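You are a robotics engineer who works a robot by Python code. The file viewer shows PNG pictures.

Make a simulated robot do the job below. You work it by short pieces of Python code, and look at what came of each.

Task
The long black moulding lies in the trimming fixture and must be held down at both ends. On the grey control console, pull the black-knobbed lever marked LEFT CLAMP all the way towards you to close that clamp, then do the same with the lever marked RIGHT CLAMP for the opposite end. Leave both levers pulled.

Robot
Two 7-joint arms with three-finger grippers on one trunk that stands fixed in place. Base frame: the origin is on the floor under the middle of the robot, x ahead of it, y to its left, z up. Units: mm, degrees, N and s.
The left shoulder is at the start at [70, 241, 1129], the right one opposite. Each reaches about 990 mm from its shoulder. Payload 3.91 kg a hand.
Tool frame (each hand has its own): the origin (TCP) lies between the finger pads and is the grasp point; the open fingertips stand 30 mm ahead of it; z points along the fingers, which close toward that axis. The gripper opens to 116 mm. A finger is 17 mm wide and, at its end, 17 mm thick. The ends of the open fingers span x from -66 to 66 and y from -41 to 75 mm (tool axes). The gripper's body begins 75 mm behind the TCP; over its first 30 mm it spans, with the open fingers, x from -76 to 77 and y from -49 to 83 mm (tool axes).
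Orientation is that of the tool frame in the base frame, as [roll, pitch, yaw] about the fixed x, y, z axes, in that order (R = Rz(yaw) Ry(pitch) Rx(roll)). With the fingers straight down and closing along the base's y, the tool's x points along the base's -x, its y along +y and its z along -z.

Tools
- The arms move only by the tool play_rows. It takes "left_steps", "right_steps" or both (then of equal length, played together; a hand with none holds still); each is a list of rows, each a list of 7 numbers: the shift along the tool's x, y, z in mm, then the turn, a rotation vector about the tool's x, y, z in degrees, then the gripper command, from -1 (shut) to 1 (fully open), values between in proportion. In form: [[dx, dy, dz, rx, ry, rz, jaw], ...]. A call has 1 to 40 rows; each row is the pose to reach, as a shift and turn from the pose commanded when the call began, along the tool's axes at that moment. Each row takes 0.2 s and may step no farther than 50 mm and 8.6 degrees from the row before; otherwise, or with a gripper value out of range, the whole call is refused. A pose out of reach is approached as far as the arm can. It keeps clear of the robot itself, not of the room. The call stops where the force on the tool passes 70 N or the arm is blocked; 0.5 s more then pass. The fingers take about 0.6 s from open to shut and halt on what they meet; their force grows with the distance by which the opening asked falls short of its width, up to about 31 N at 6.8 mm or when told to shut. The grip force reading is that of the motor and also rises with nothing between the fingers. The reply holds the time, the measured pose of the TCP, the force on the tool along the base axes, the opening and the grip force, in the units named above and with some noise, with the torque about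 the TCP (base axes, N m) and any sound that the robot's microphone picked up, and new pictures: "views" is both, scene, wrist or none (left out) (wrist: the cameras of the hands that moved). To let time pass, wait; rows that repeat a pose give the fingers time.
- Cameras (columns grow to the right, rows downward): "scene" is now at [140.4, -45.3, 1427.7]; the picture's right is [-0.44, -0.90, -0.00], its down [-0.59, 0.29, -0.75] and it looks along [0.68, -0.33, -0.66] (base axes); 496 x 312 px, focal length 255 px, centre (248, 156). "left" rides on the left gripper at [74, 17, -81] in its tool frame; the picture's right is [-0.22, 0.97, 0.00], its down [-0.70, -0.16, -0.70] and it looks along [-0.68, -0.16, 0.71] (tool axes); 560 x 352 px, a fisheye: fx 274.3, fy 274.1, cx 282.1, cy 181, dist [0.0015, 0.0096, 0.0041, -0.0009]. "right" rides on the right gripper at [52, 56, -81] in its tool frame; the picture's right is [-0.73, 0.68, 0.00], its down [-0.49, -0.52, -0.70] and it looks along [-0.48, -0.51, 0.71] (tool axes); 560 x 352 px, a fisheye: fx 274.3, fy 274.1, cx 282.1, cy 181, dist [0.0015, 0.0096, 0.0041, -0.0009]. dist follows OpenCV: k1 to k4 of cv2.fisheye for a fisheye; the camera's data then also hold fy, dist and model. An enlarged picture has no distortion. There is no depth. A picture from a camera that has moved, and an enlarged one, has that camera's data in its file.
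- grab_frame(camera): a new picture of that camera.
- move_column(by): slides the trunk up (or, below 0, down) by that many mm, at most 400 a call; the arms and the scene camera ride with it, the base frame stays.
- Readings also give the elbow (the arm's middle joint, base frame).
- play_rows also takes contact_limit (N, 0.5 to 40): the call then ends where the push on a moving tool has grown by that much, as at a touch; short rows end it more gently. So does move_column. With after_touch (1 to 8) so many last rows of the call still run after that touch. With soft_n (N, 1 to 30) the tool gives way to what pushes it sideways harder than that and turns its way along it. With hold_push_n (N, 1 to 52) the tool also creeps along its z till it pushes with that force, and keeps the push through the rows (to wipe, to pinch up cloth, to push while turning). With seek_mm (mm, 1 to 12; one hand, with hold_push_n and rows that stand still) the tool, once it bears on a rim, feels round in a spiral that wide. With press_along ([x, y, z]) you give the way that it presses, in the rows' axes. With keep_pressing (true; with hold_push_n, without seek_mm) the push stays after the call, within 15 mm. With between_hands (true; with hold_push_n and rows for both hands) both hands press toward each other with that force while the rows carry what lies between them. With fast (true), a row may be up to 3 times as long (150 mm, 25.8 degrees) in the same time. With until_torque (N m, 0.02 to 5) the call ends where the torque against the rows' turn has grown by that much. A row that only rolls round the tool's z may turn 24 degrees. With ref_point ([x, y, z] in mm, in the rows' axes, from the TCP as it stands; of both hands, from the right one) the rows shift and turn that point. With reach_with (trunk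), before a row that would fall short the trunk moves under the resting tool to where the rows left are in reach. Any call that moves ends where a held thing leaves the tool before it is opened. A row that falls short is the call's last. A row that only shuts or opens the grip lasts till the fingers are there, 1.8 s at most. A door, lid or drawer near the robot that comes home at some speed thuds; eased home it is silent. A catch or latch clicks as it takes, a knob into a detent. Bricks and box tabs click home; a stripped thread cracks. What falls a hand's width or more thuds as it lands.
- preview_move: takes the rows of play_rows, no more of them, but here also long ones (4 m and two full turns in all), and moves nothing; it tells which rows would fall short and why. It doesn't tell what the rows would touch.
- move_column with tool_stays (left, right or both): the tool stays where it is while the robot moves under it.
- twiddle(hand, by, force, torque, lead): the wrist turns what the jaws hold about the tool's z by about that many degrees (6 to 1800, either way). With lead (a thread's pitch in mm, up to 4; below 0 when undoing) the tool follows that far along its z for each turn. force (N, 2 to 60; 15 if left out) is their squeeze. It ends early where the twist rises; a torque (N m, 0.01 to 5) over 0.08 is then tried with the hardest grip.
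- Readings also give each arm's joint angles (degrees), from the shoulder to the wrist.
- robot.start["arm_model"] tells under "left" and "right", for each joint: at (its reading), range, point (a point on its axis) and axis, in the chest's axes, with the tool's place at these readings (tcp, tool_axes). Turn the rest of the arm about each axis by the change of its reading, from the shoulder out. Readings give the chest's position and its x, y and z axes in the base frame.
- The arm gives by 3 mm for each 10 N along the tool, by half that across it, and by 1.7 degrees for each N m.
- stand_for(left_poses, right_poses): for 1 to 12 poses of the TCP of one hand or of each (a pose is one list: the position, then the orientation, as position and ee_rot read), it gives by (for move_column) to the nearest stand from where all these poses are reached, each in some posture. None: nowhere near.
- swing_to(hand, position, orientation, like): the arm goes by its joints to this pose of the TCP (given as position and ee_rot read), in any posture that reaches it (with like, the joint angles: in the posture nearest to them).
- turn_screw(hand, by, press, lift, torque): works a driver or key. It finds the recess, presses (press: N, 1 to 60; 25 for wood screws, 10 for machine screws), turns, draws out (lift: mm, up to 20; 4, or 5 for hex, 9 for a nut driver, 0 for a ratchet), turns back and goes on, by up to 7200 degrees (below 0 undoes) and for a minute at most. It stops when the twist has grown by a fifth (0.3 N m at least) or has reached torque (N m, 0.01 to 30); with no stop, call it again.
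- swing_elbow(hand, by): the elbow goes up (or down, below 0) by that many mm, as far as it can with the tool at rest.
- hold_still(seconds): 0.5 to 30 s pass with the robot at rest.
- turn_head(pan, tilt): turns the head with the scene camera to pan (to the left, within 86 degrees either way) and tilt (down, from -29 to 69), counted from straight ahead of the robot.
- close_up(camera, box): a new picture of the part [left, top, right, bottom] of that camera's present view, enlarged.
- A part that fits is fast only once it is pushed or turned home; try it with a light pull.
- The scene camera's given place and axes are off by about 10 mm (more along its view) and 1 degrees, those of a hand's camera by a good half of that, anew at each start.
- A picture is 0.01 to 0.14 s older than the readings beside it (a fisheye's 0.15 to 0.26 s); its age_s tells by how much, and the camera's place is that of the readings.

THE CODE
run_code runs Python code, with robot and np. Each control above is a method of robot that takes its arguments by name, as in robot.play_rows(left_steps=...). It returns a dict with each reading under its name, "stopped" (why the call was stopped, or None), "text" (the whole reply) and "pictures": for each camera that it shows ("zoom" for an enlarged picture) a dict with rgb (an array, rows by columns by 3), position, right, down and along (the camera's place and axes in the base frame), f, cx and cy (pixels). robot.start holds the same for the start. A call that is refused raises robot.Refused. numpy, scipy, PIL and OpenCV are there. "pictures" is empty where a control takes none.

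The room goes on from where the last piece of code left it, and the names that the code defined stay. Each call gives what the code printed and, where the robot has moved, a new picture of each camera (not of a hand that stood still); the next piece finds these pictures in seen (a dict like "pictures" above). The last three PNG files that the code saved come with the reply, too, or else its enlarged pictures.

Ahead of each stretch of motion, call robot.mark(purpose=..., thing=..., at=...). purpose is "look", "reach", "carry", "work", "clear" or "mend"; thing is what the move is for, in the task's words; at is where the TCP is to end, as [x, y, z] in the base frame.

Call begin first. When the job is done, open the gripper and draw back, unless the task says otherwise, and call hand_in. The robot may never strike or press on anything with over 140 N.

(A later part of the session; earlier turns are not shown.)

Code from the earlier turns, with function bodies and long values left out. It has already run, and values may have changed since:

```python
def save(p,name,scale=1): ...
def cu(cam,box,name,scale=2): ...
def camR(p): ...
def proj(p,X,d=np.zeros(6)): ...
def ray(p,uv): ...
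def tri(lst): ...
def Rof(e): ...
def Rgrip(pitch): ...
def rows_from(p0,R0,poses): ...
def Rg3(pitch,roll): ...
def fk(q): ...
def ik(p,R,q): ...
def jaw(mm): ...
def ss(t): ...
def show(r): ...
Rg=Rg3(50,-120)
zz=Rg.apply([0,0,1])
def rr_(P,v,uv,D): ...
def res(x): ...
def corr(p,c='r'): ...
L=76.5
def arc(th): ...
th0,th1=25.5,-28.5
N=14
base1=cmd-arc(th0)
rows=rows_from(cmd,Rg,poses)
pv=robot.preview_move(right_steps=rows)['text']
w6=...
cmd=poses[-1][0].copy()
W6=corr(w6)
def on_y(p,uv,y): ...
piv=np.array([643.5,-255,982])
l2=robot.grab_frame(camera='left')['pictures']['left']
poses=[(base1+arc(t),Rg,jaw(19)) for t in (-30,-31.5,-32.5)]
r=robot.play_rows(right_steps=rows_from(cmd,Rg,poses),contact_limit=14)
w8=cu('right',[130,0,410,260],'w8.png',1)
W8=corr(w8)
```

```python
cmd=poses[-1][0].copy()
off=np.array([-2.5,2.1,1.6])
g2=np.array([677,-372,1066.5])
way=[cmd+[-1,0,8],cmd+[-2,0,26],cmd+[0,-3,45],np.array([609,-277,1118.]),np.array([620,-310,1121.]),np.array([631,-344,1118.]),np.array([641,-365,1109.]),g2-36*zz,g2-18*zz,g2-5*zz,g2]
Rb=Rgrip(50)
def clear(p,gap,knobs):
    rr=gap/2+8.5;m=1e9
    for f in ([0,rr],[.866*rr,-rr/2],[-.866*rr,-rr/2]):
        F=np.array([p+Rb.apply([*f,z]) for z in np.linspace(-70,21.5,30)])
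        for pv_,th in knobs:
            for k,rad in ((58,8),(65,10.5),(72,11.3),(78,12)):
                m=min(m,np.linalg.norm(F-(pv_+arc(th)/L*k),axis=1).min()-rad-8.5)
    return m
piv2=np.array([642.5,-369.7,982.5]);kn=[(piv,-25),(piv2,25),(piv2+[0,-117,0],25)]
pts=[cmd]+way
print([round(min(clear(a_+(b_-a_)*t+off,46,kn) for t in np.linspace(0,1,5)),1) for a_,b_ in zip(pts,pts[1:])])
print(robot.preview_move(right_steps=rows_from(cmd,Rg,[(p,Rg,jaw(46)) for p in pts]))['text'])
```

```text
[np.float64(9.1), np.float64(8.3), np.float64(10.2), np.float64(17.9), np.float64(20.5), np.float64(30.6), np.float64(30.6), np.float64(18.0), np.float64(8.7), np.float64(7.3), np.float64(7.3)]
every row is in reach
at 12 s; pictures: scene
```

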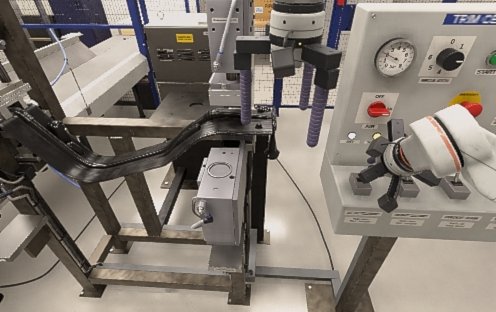

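```python
robot.mark(purpose='clear',thing='LEFT CLAMP lever',at=[float(v) for v in cmd])
r=robot.play_rows(right_steps=[[0,0,0,0,0,0,jaw(46)]]);print(r['right_finger_gap'],r['right_force'],r.get('heard'))
robot.mark(purpose='reach',thing='RIGHT CLAMP lever',at=[float(v) for v in g2+off])
r=robot.play_rows(right_steps=rows_from(cmd,Rg,[(p,Rg,jaw(46)) for p in way]));show(r);print(r.get('heard'));cmd=g2.copy()
w9=cu('right',[170,40,390,260],'w9.png')
w10=cu('scene',[315,135,435,210],'w10.png')
```

```text
46.0 [0.2, 0.5, 0.7] None
stopped None
t 15.9
right_position [673.1, -370.9, 1067.8]
right_ee_rot [-157.1, 33.7, -142.9]
right_force [0.4, -0.4, -0.8]
right_wrist_torque [0.0, 0.02, -0.03]
right_finger_gap 46.0
right_grasp_force 0.0
right_joint angles [74.2, 69.3, 124.7, 110.6, 38.3, 94.4, 159.3]
right_elbow [227.7, -577.7, 1104.0]
right joints allow a turn about the tool's z of [20.0, -340.0]
chest position [3.4, -2.3, 1129.8]
None
w9.png {'position': array([ 565.2, -348.2, 1084.1]), 'right': array([0.22, 0.96, 0.19]), 'down': array([ 0.07, -0.21,  0.98]), 'along': array([ 0.97, -0.2 , -0.12]), 'f': 598.5, 'cx': 285.8, 'cy': 365.8, 'age_s': 0.2} (560, 560, 3)
w10.png {'position': array([ 153.1,    4.3, 1433. ]), 'right': array([ 0.07, -1.  , -0.  ]), 'down': array([-0.62, -0.04, -0.79]), 'along': array([ 0.78,  0.06, -0.62]), 'f': 1053.3, 'cx': -276.9, 'cy': 87.8, 'age_s': 0.041} (312, 496, 3)
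at 16 s; pictures: scene, right, w9.png, w10.png
```

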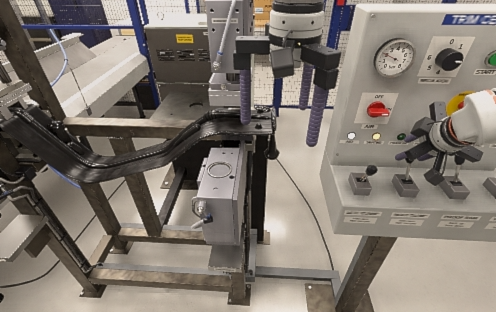

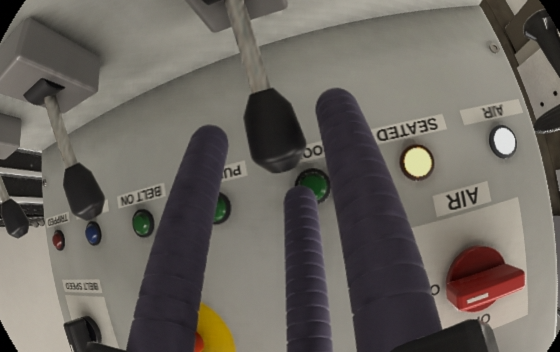

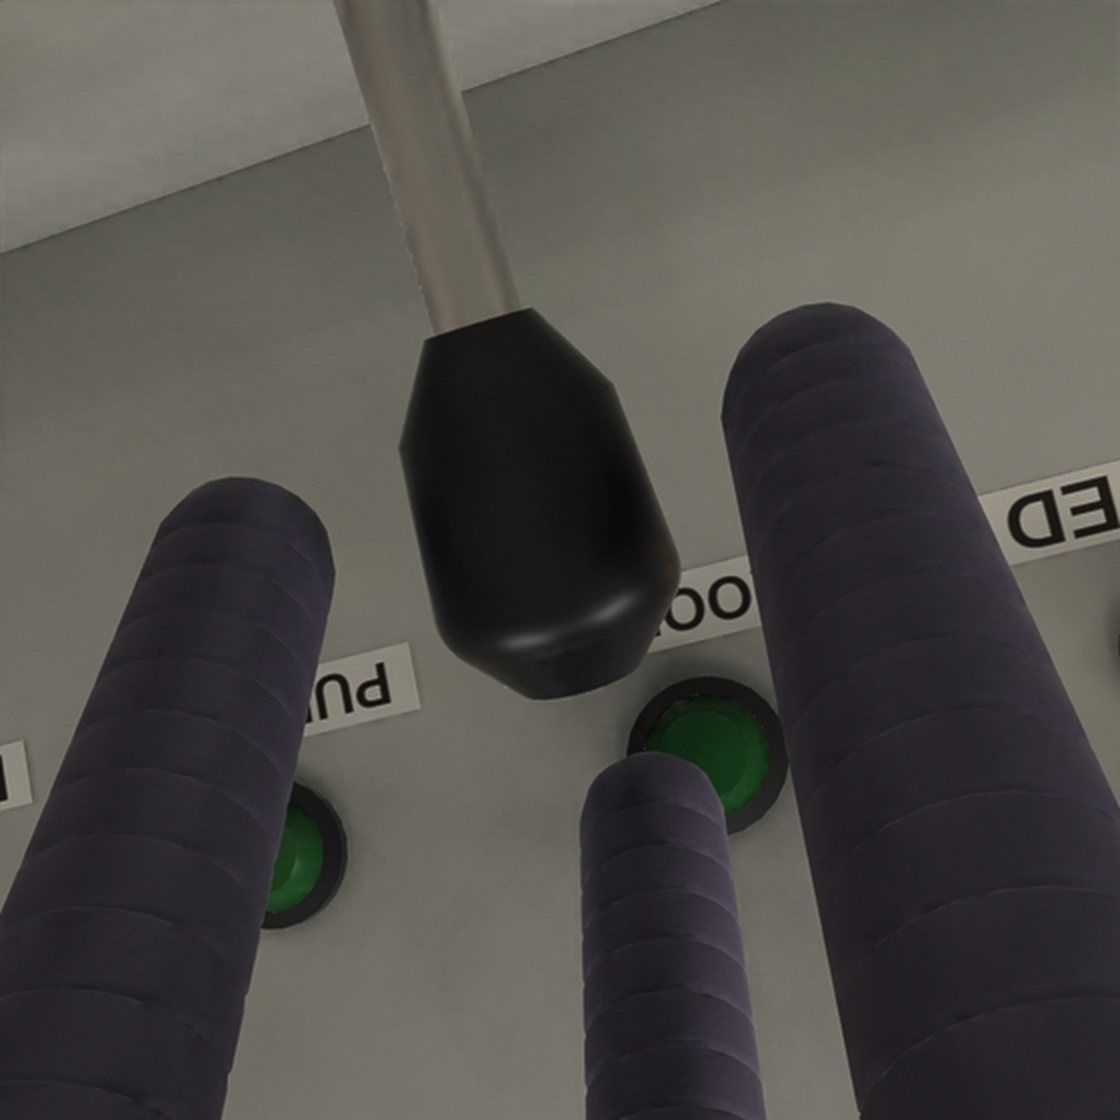

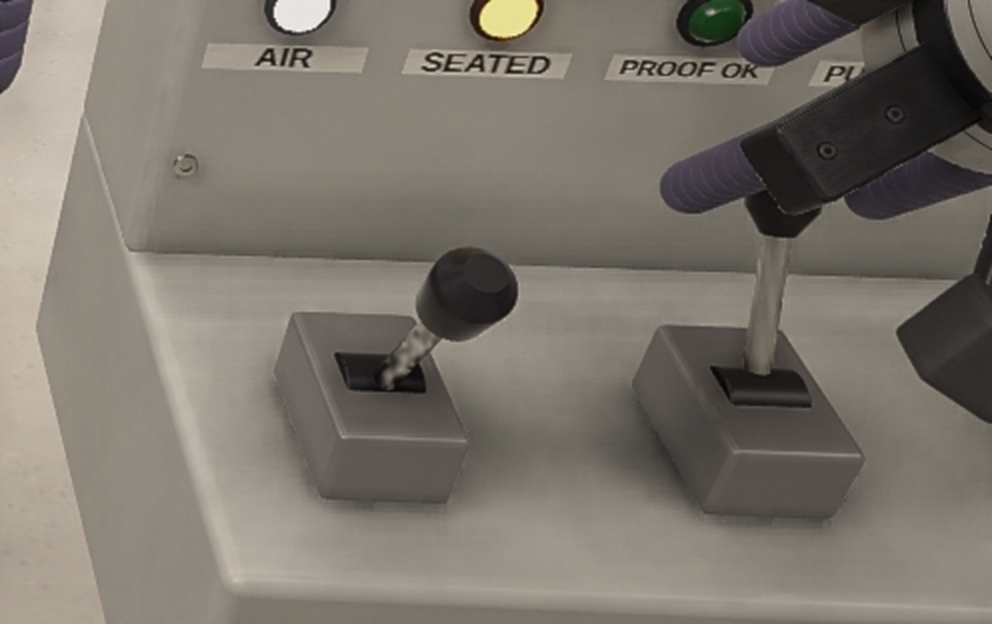

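```python
tg=cmd+np.array([1,0.5,-0.7])
robot.mark(purpose='reach',thing='RIGHT CLAMP lever',at=[float(v) for v in tg+off])
r=robot.play_rows(right_steps=rows_from(cmd,Rg,[(tg,Rg,jaw(36)),(tg,Rg,jaw(19))]));show(r);cmd=tg
if 24<r['right_finger_gap']<31 and np.linalg.norm(r['right_force'])<12:
    th0,th1=25.5,-31.0;N=15
    base2=cmd-arc(th0)
    poses=[(base2+arc(th0+(th1-th0)*(0.5*ss(i/N)+0.5*i/N)),Rg,jaw(19)) for i in range(1,N+1)]
    rows=rows_from(cmd,Rg,poses)
    pv=robot.preview_move(right_steps=rows)['text'];print(pv)
    if pv.startswith('every'):
        robot.mark(purpose='work',thing='RIGHT CLAMP lever',at=[float(v) for v in poses[-1][0]])
        r=robot.play_rows(right_steps=rows,contact_limit=22);show(r);print(r.get('heard'),poses[-1][0]);cmd=poses[-1][0].copy()
        w11=cu('right',[130,0,410,260],'w11.png',1)
        b3=cu('scene',[180,60,320,170],'b.png')
        for th in (-20,-25,-30):
            print(th,[proj(corr(w11),piv2+[0.5,-0.7,0]+arc(th)/L*k) for k in (12,54,79,87)])
```

```text
stopped None
t 16.6
right_position [675.3, -370.3, 1066.7]
right_ee_rot [-157.3, 33.8, -143.0]
right_force [-0.4, -0.7, 0.1]
right_wrist_torque [0.03, 0.03, -0.01]
right_finger_gap 27.6
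right_grasp_force 26.2
right_joint angles [74.1, 69.1, 124.7, 110.6, 38.3, 94.3, 159.5]
right_elbow [227.3, -576.2, 1103.1]
right joints allow a turn about the tool's z of [20.0, -340.0]
chest position [3.2, -2.4, 1129.7]
every row is in reach
stopped None
t 20.2
right_position [607.8, -369.4, 1063.4]
right_ee_rot [-156.9, 34.2, -142.9]
right_force [11.5, -0.2, -0.7]
right_wrist_torque [0.02, -0.17, -0.09]
right_finger_gap 27.0
right_grasp_force 25.0
right_joint angles [72.3, 79.5, 125.8, 123.0, 42.5, 91.9, 165.4]
right_elbow [167.3, -599.7, 1121.9]
right joints allow a turn about the tool's z of [10.0, -340.0]
chest position [6.4, -3.6, 1129.3]
click [ 605.67 -371.5  1062.33]
w11.png {'position': array([ 500.9, -346.3, 1078.2]), 'right': array([0.23, 0.96, 0.19]), 'down': array([ 0.07, -0.21,  0.98]), 'along': array([ 0.97, -0.21, -0.11]), 'f': 418.2, 'cx': 309.6, 'cy': 394.8, 'age_s': 0.201} (560, 560, 3)
b.png {'position': array([ 155.3,    4.1, 1432.9]), 'right': array([ 0.07, -1.  , -0.  ]), 'down': array([-0.62, -0.04, -0.78]), 'along': array([ 0.78,  0.06, -0.62]), 'f': 722.8, 'cx': 242.3, 'cy': 272.3, 'age_s': 0.042} (312, 496, 3)
-20 [array([285.3 , 214.06]), array([297.98, 313.87]), array([307.49, 388.74]), array([310.94, 415.87])]
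-25 [array([284.27, 211.57]), array([292.92, 304.03]), array([299.72, 376.74]), array([302.26, 403.84])]
-30 [array([283.2 , 208.88]), array([287.4 , 292.41]), array([290.87, 361.31]), array([292.2 , 387.76])]
at 20 s; pictures: scene, right, w11.png, b.png
```

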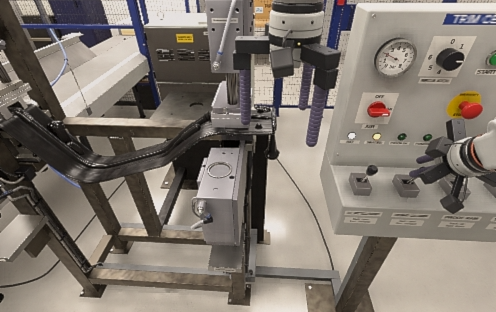

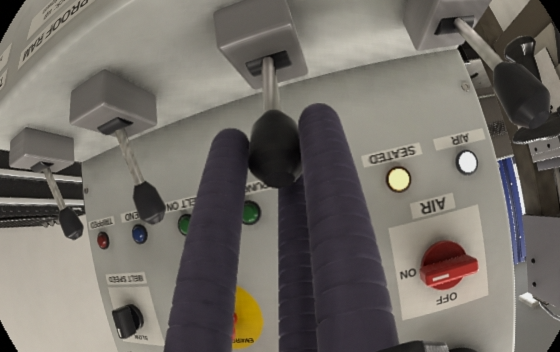

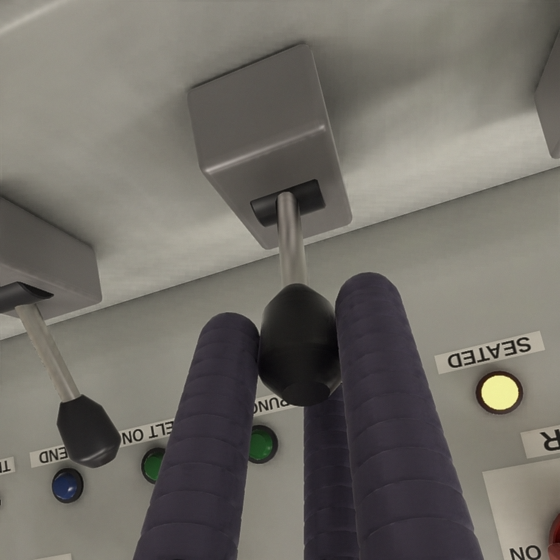

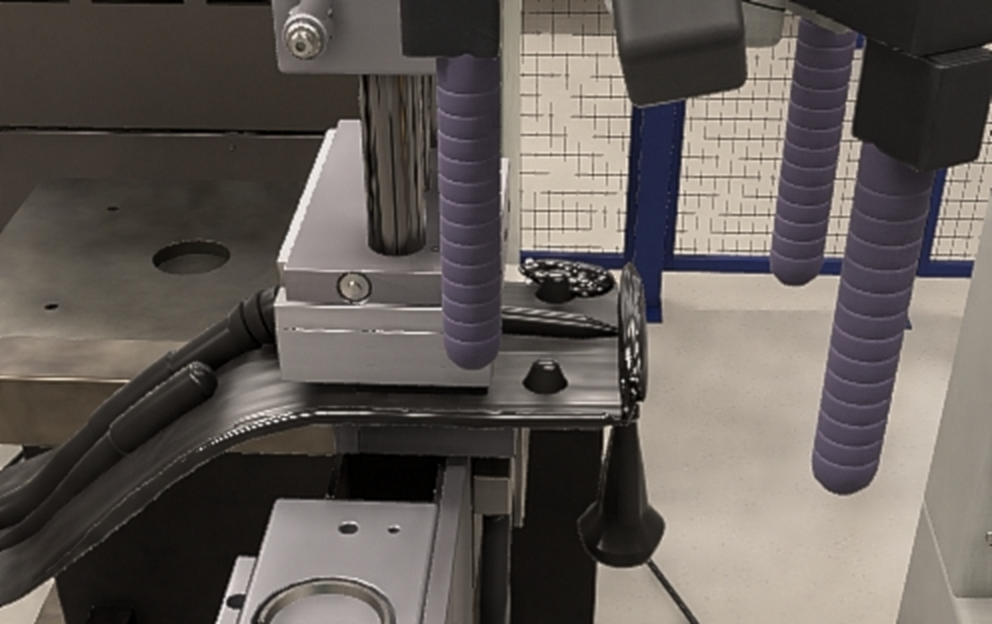

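```python
out=[([-3,0,8],46),([-11,0,25],50),([-24,0,48],64),([-40,0,72],86),([-55,0,92],106),([-66,0,105],116),([-70,0,110],116)]
rows=rows_from(cmd,Rg,[(cmd+np.array(d_),Rg,jaw(g_)) for d_,g_ in out])
pv=robot.preview_move(right_steps=rows)['text'];print(pv)
kn=[(piv,-26),(piv2,-26),(piv2+[0,-117,0],25)]
cl=[round(float(clear(cmd+np.array(d_)+off,g_,kn)),1) for d_,g_ in out];print(cl)
if pv.startswith('every') and min(cl)>5:
    robot.mark(purpose='clear',thing='RIGHT CLAMP lever',at=[float(v) for v in cmd+np.array(out[-1][0])+off])
    r=robot.play_rows(right_steps=[[0,0,0,0,0,0,jaw(46)]]+rows);show(r);print(r.get('heard'))
    f1=cu('scene',[330,125,496,230],'f1.png')
    f2=cu('scene',[0,40,290,200],'f2.png')
    f3=cu('left',[80,100,230,204],'f3.png',1)
```

```text
every row is in reach
[8.2, 13.2, 34.7, 63.8, 89.9, 107.2, 112.9]
stopped None
t 23.3
right_position [533.7, -371.4, 1174.2]
right_ee_rot [-157.0, 34.0, -142.6]
right_force [0.1, 0.2, 0.1]
right_wrist_torque [0.02, -0.01, 0.01]
right_finger_gap 115.9
right_grasp_force 0.1
right_joint angles [92.5, 82.7, 123.9, 125.9, 49.2, 108.9, 156.5]
right_elbow [143.2, -602.8, 1150.5]
right joints allow a turn about the tool's z of [20.0, -330.0]
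chest position [3.5, -2.8, 1128.1]
None
f1.png {'position': array([ 152.1,    4.2, 1432.9]), 'right': array([ 0.07, -1.  , -0.  ]), 'down': array([-0.62, -0.04, -0.79]), 'along': array([ 0.78,  0.06, -0.62]), 'f': 757.2, 'cx': -240.9, 'cy': 92.1, 'age_s': 0.042} (312, 496, 3)
f2.png {'position': array([ 152.1,    4.2, 1432.9]), 'right': array([ 0.07, -1.  , -0.  ]), 'down': array([-0.62, -0.04, -0.79]), 'along': array([ 0.78,  0.06, -0.62]), 'f': 435.9, 'cx': 424.2, 'cy': 217.6, 'age_s': 0.042} (312, 496, 3)
f3.png {'position': array([ 438.2,  -18.7, 1330.4]), 'right': array([0.22, 0.97, 0.  ]), 'down': array([ 0.7 , -0.16,  0.7 ]), 'along': array([ 0.68, -0.15, -0.72]), 'f': 753.6, 'cx': 704.9, 'cy': 382.4, 'age_s': 0.223} (560, 560, 3)
at 23 s; pictures: scene, right, f1.png, f2.png, f3.png
```

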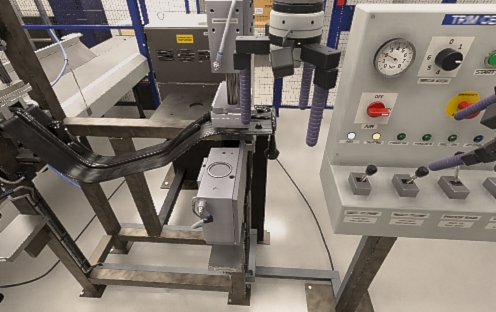

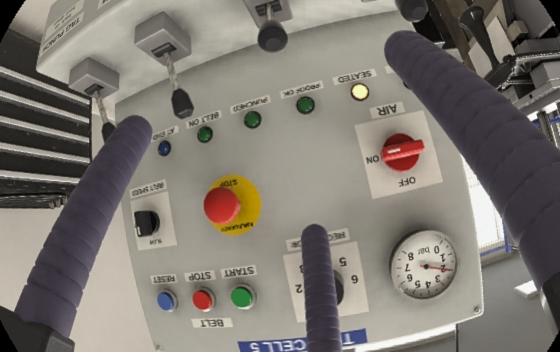

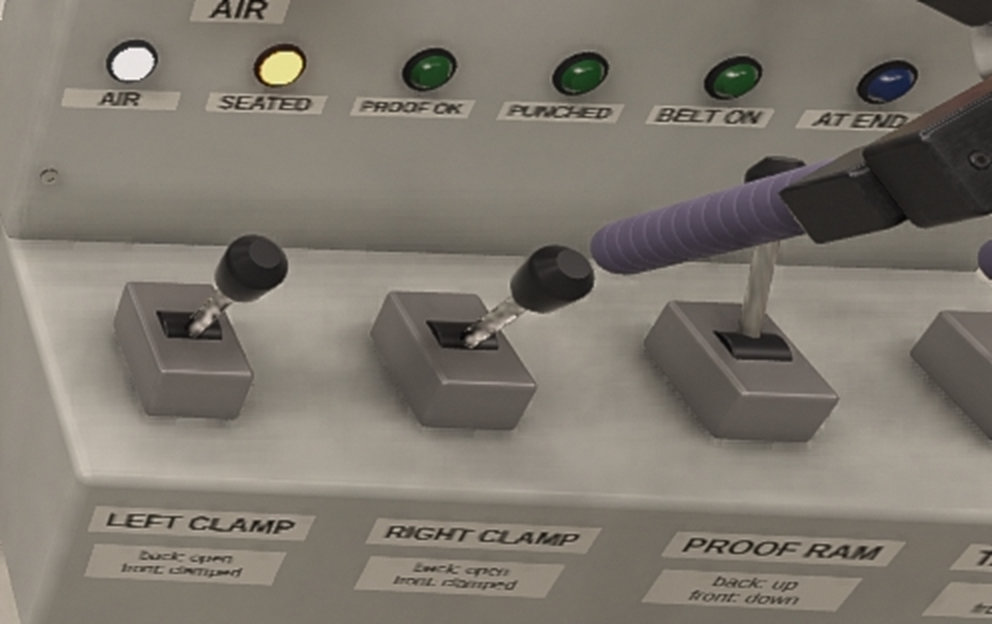

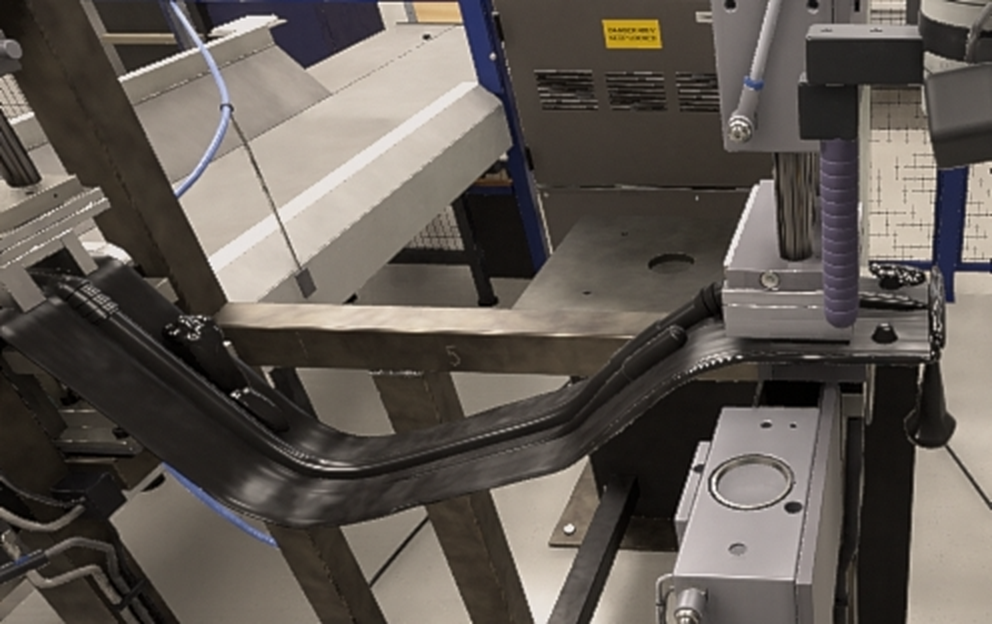

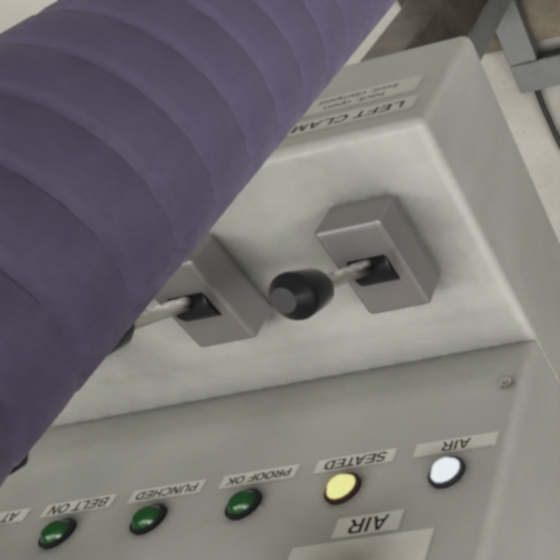

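Request:
hand_in()

```text
Handed in.
```

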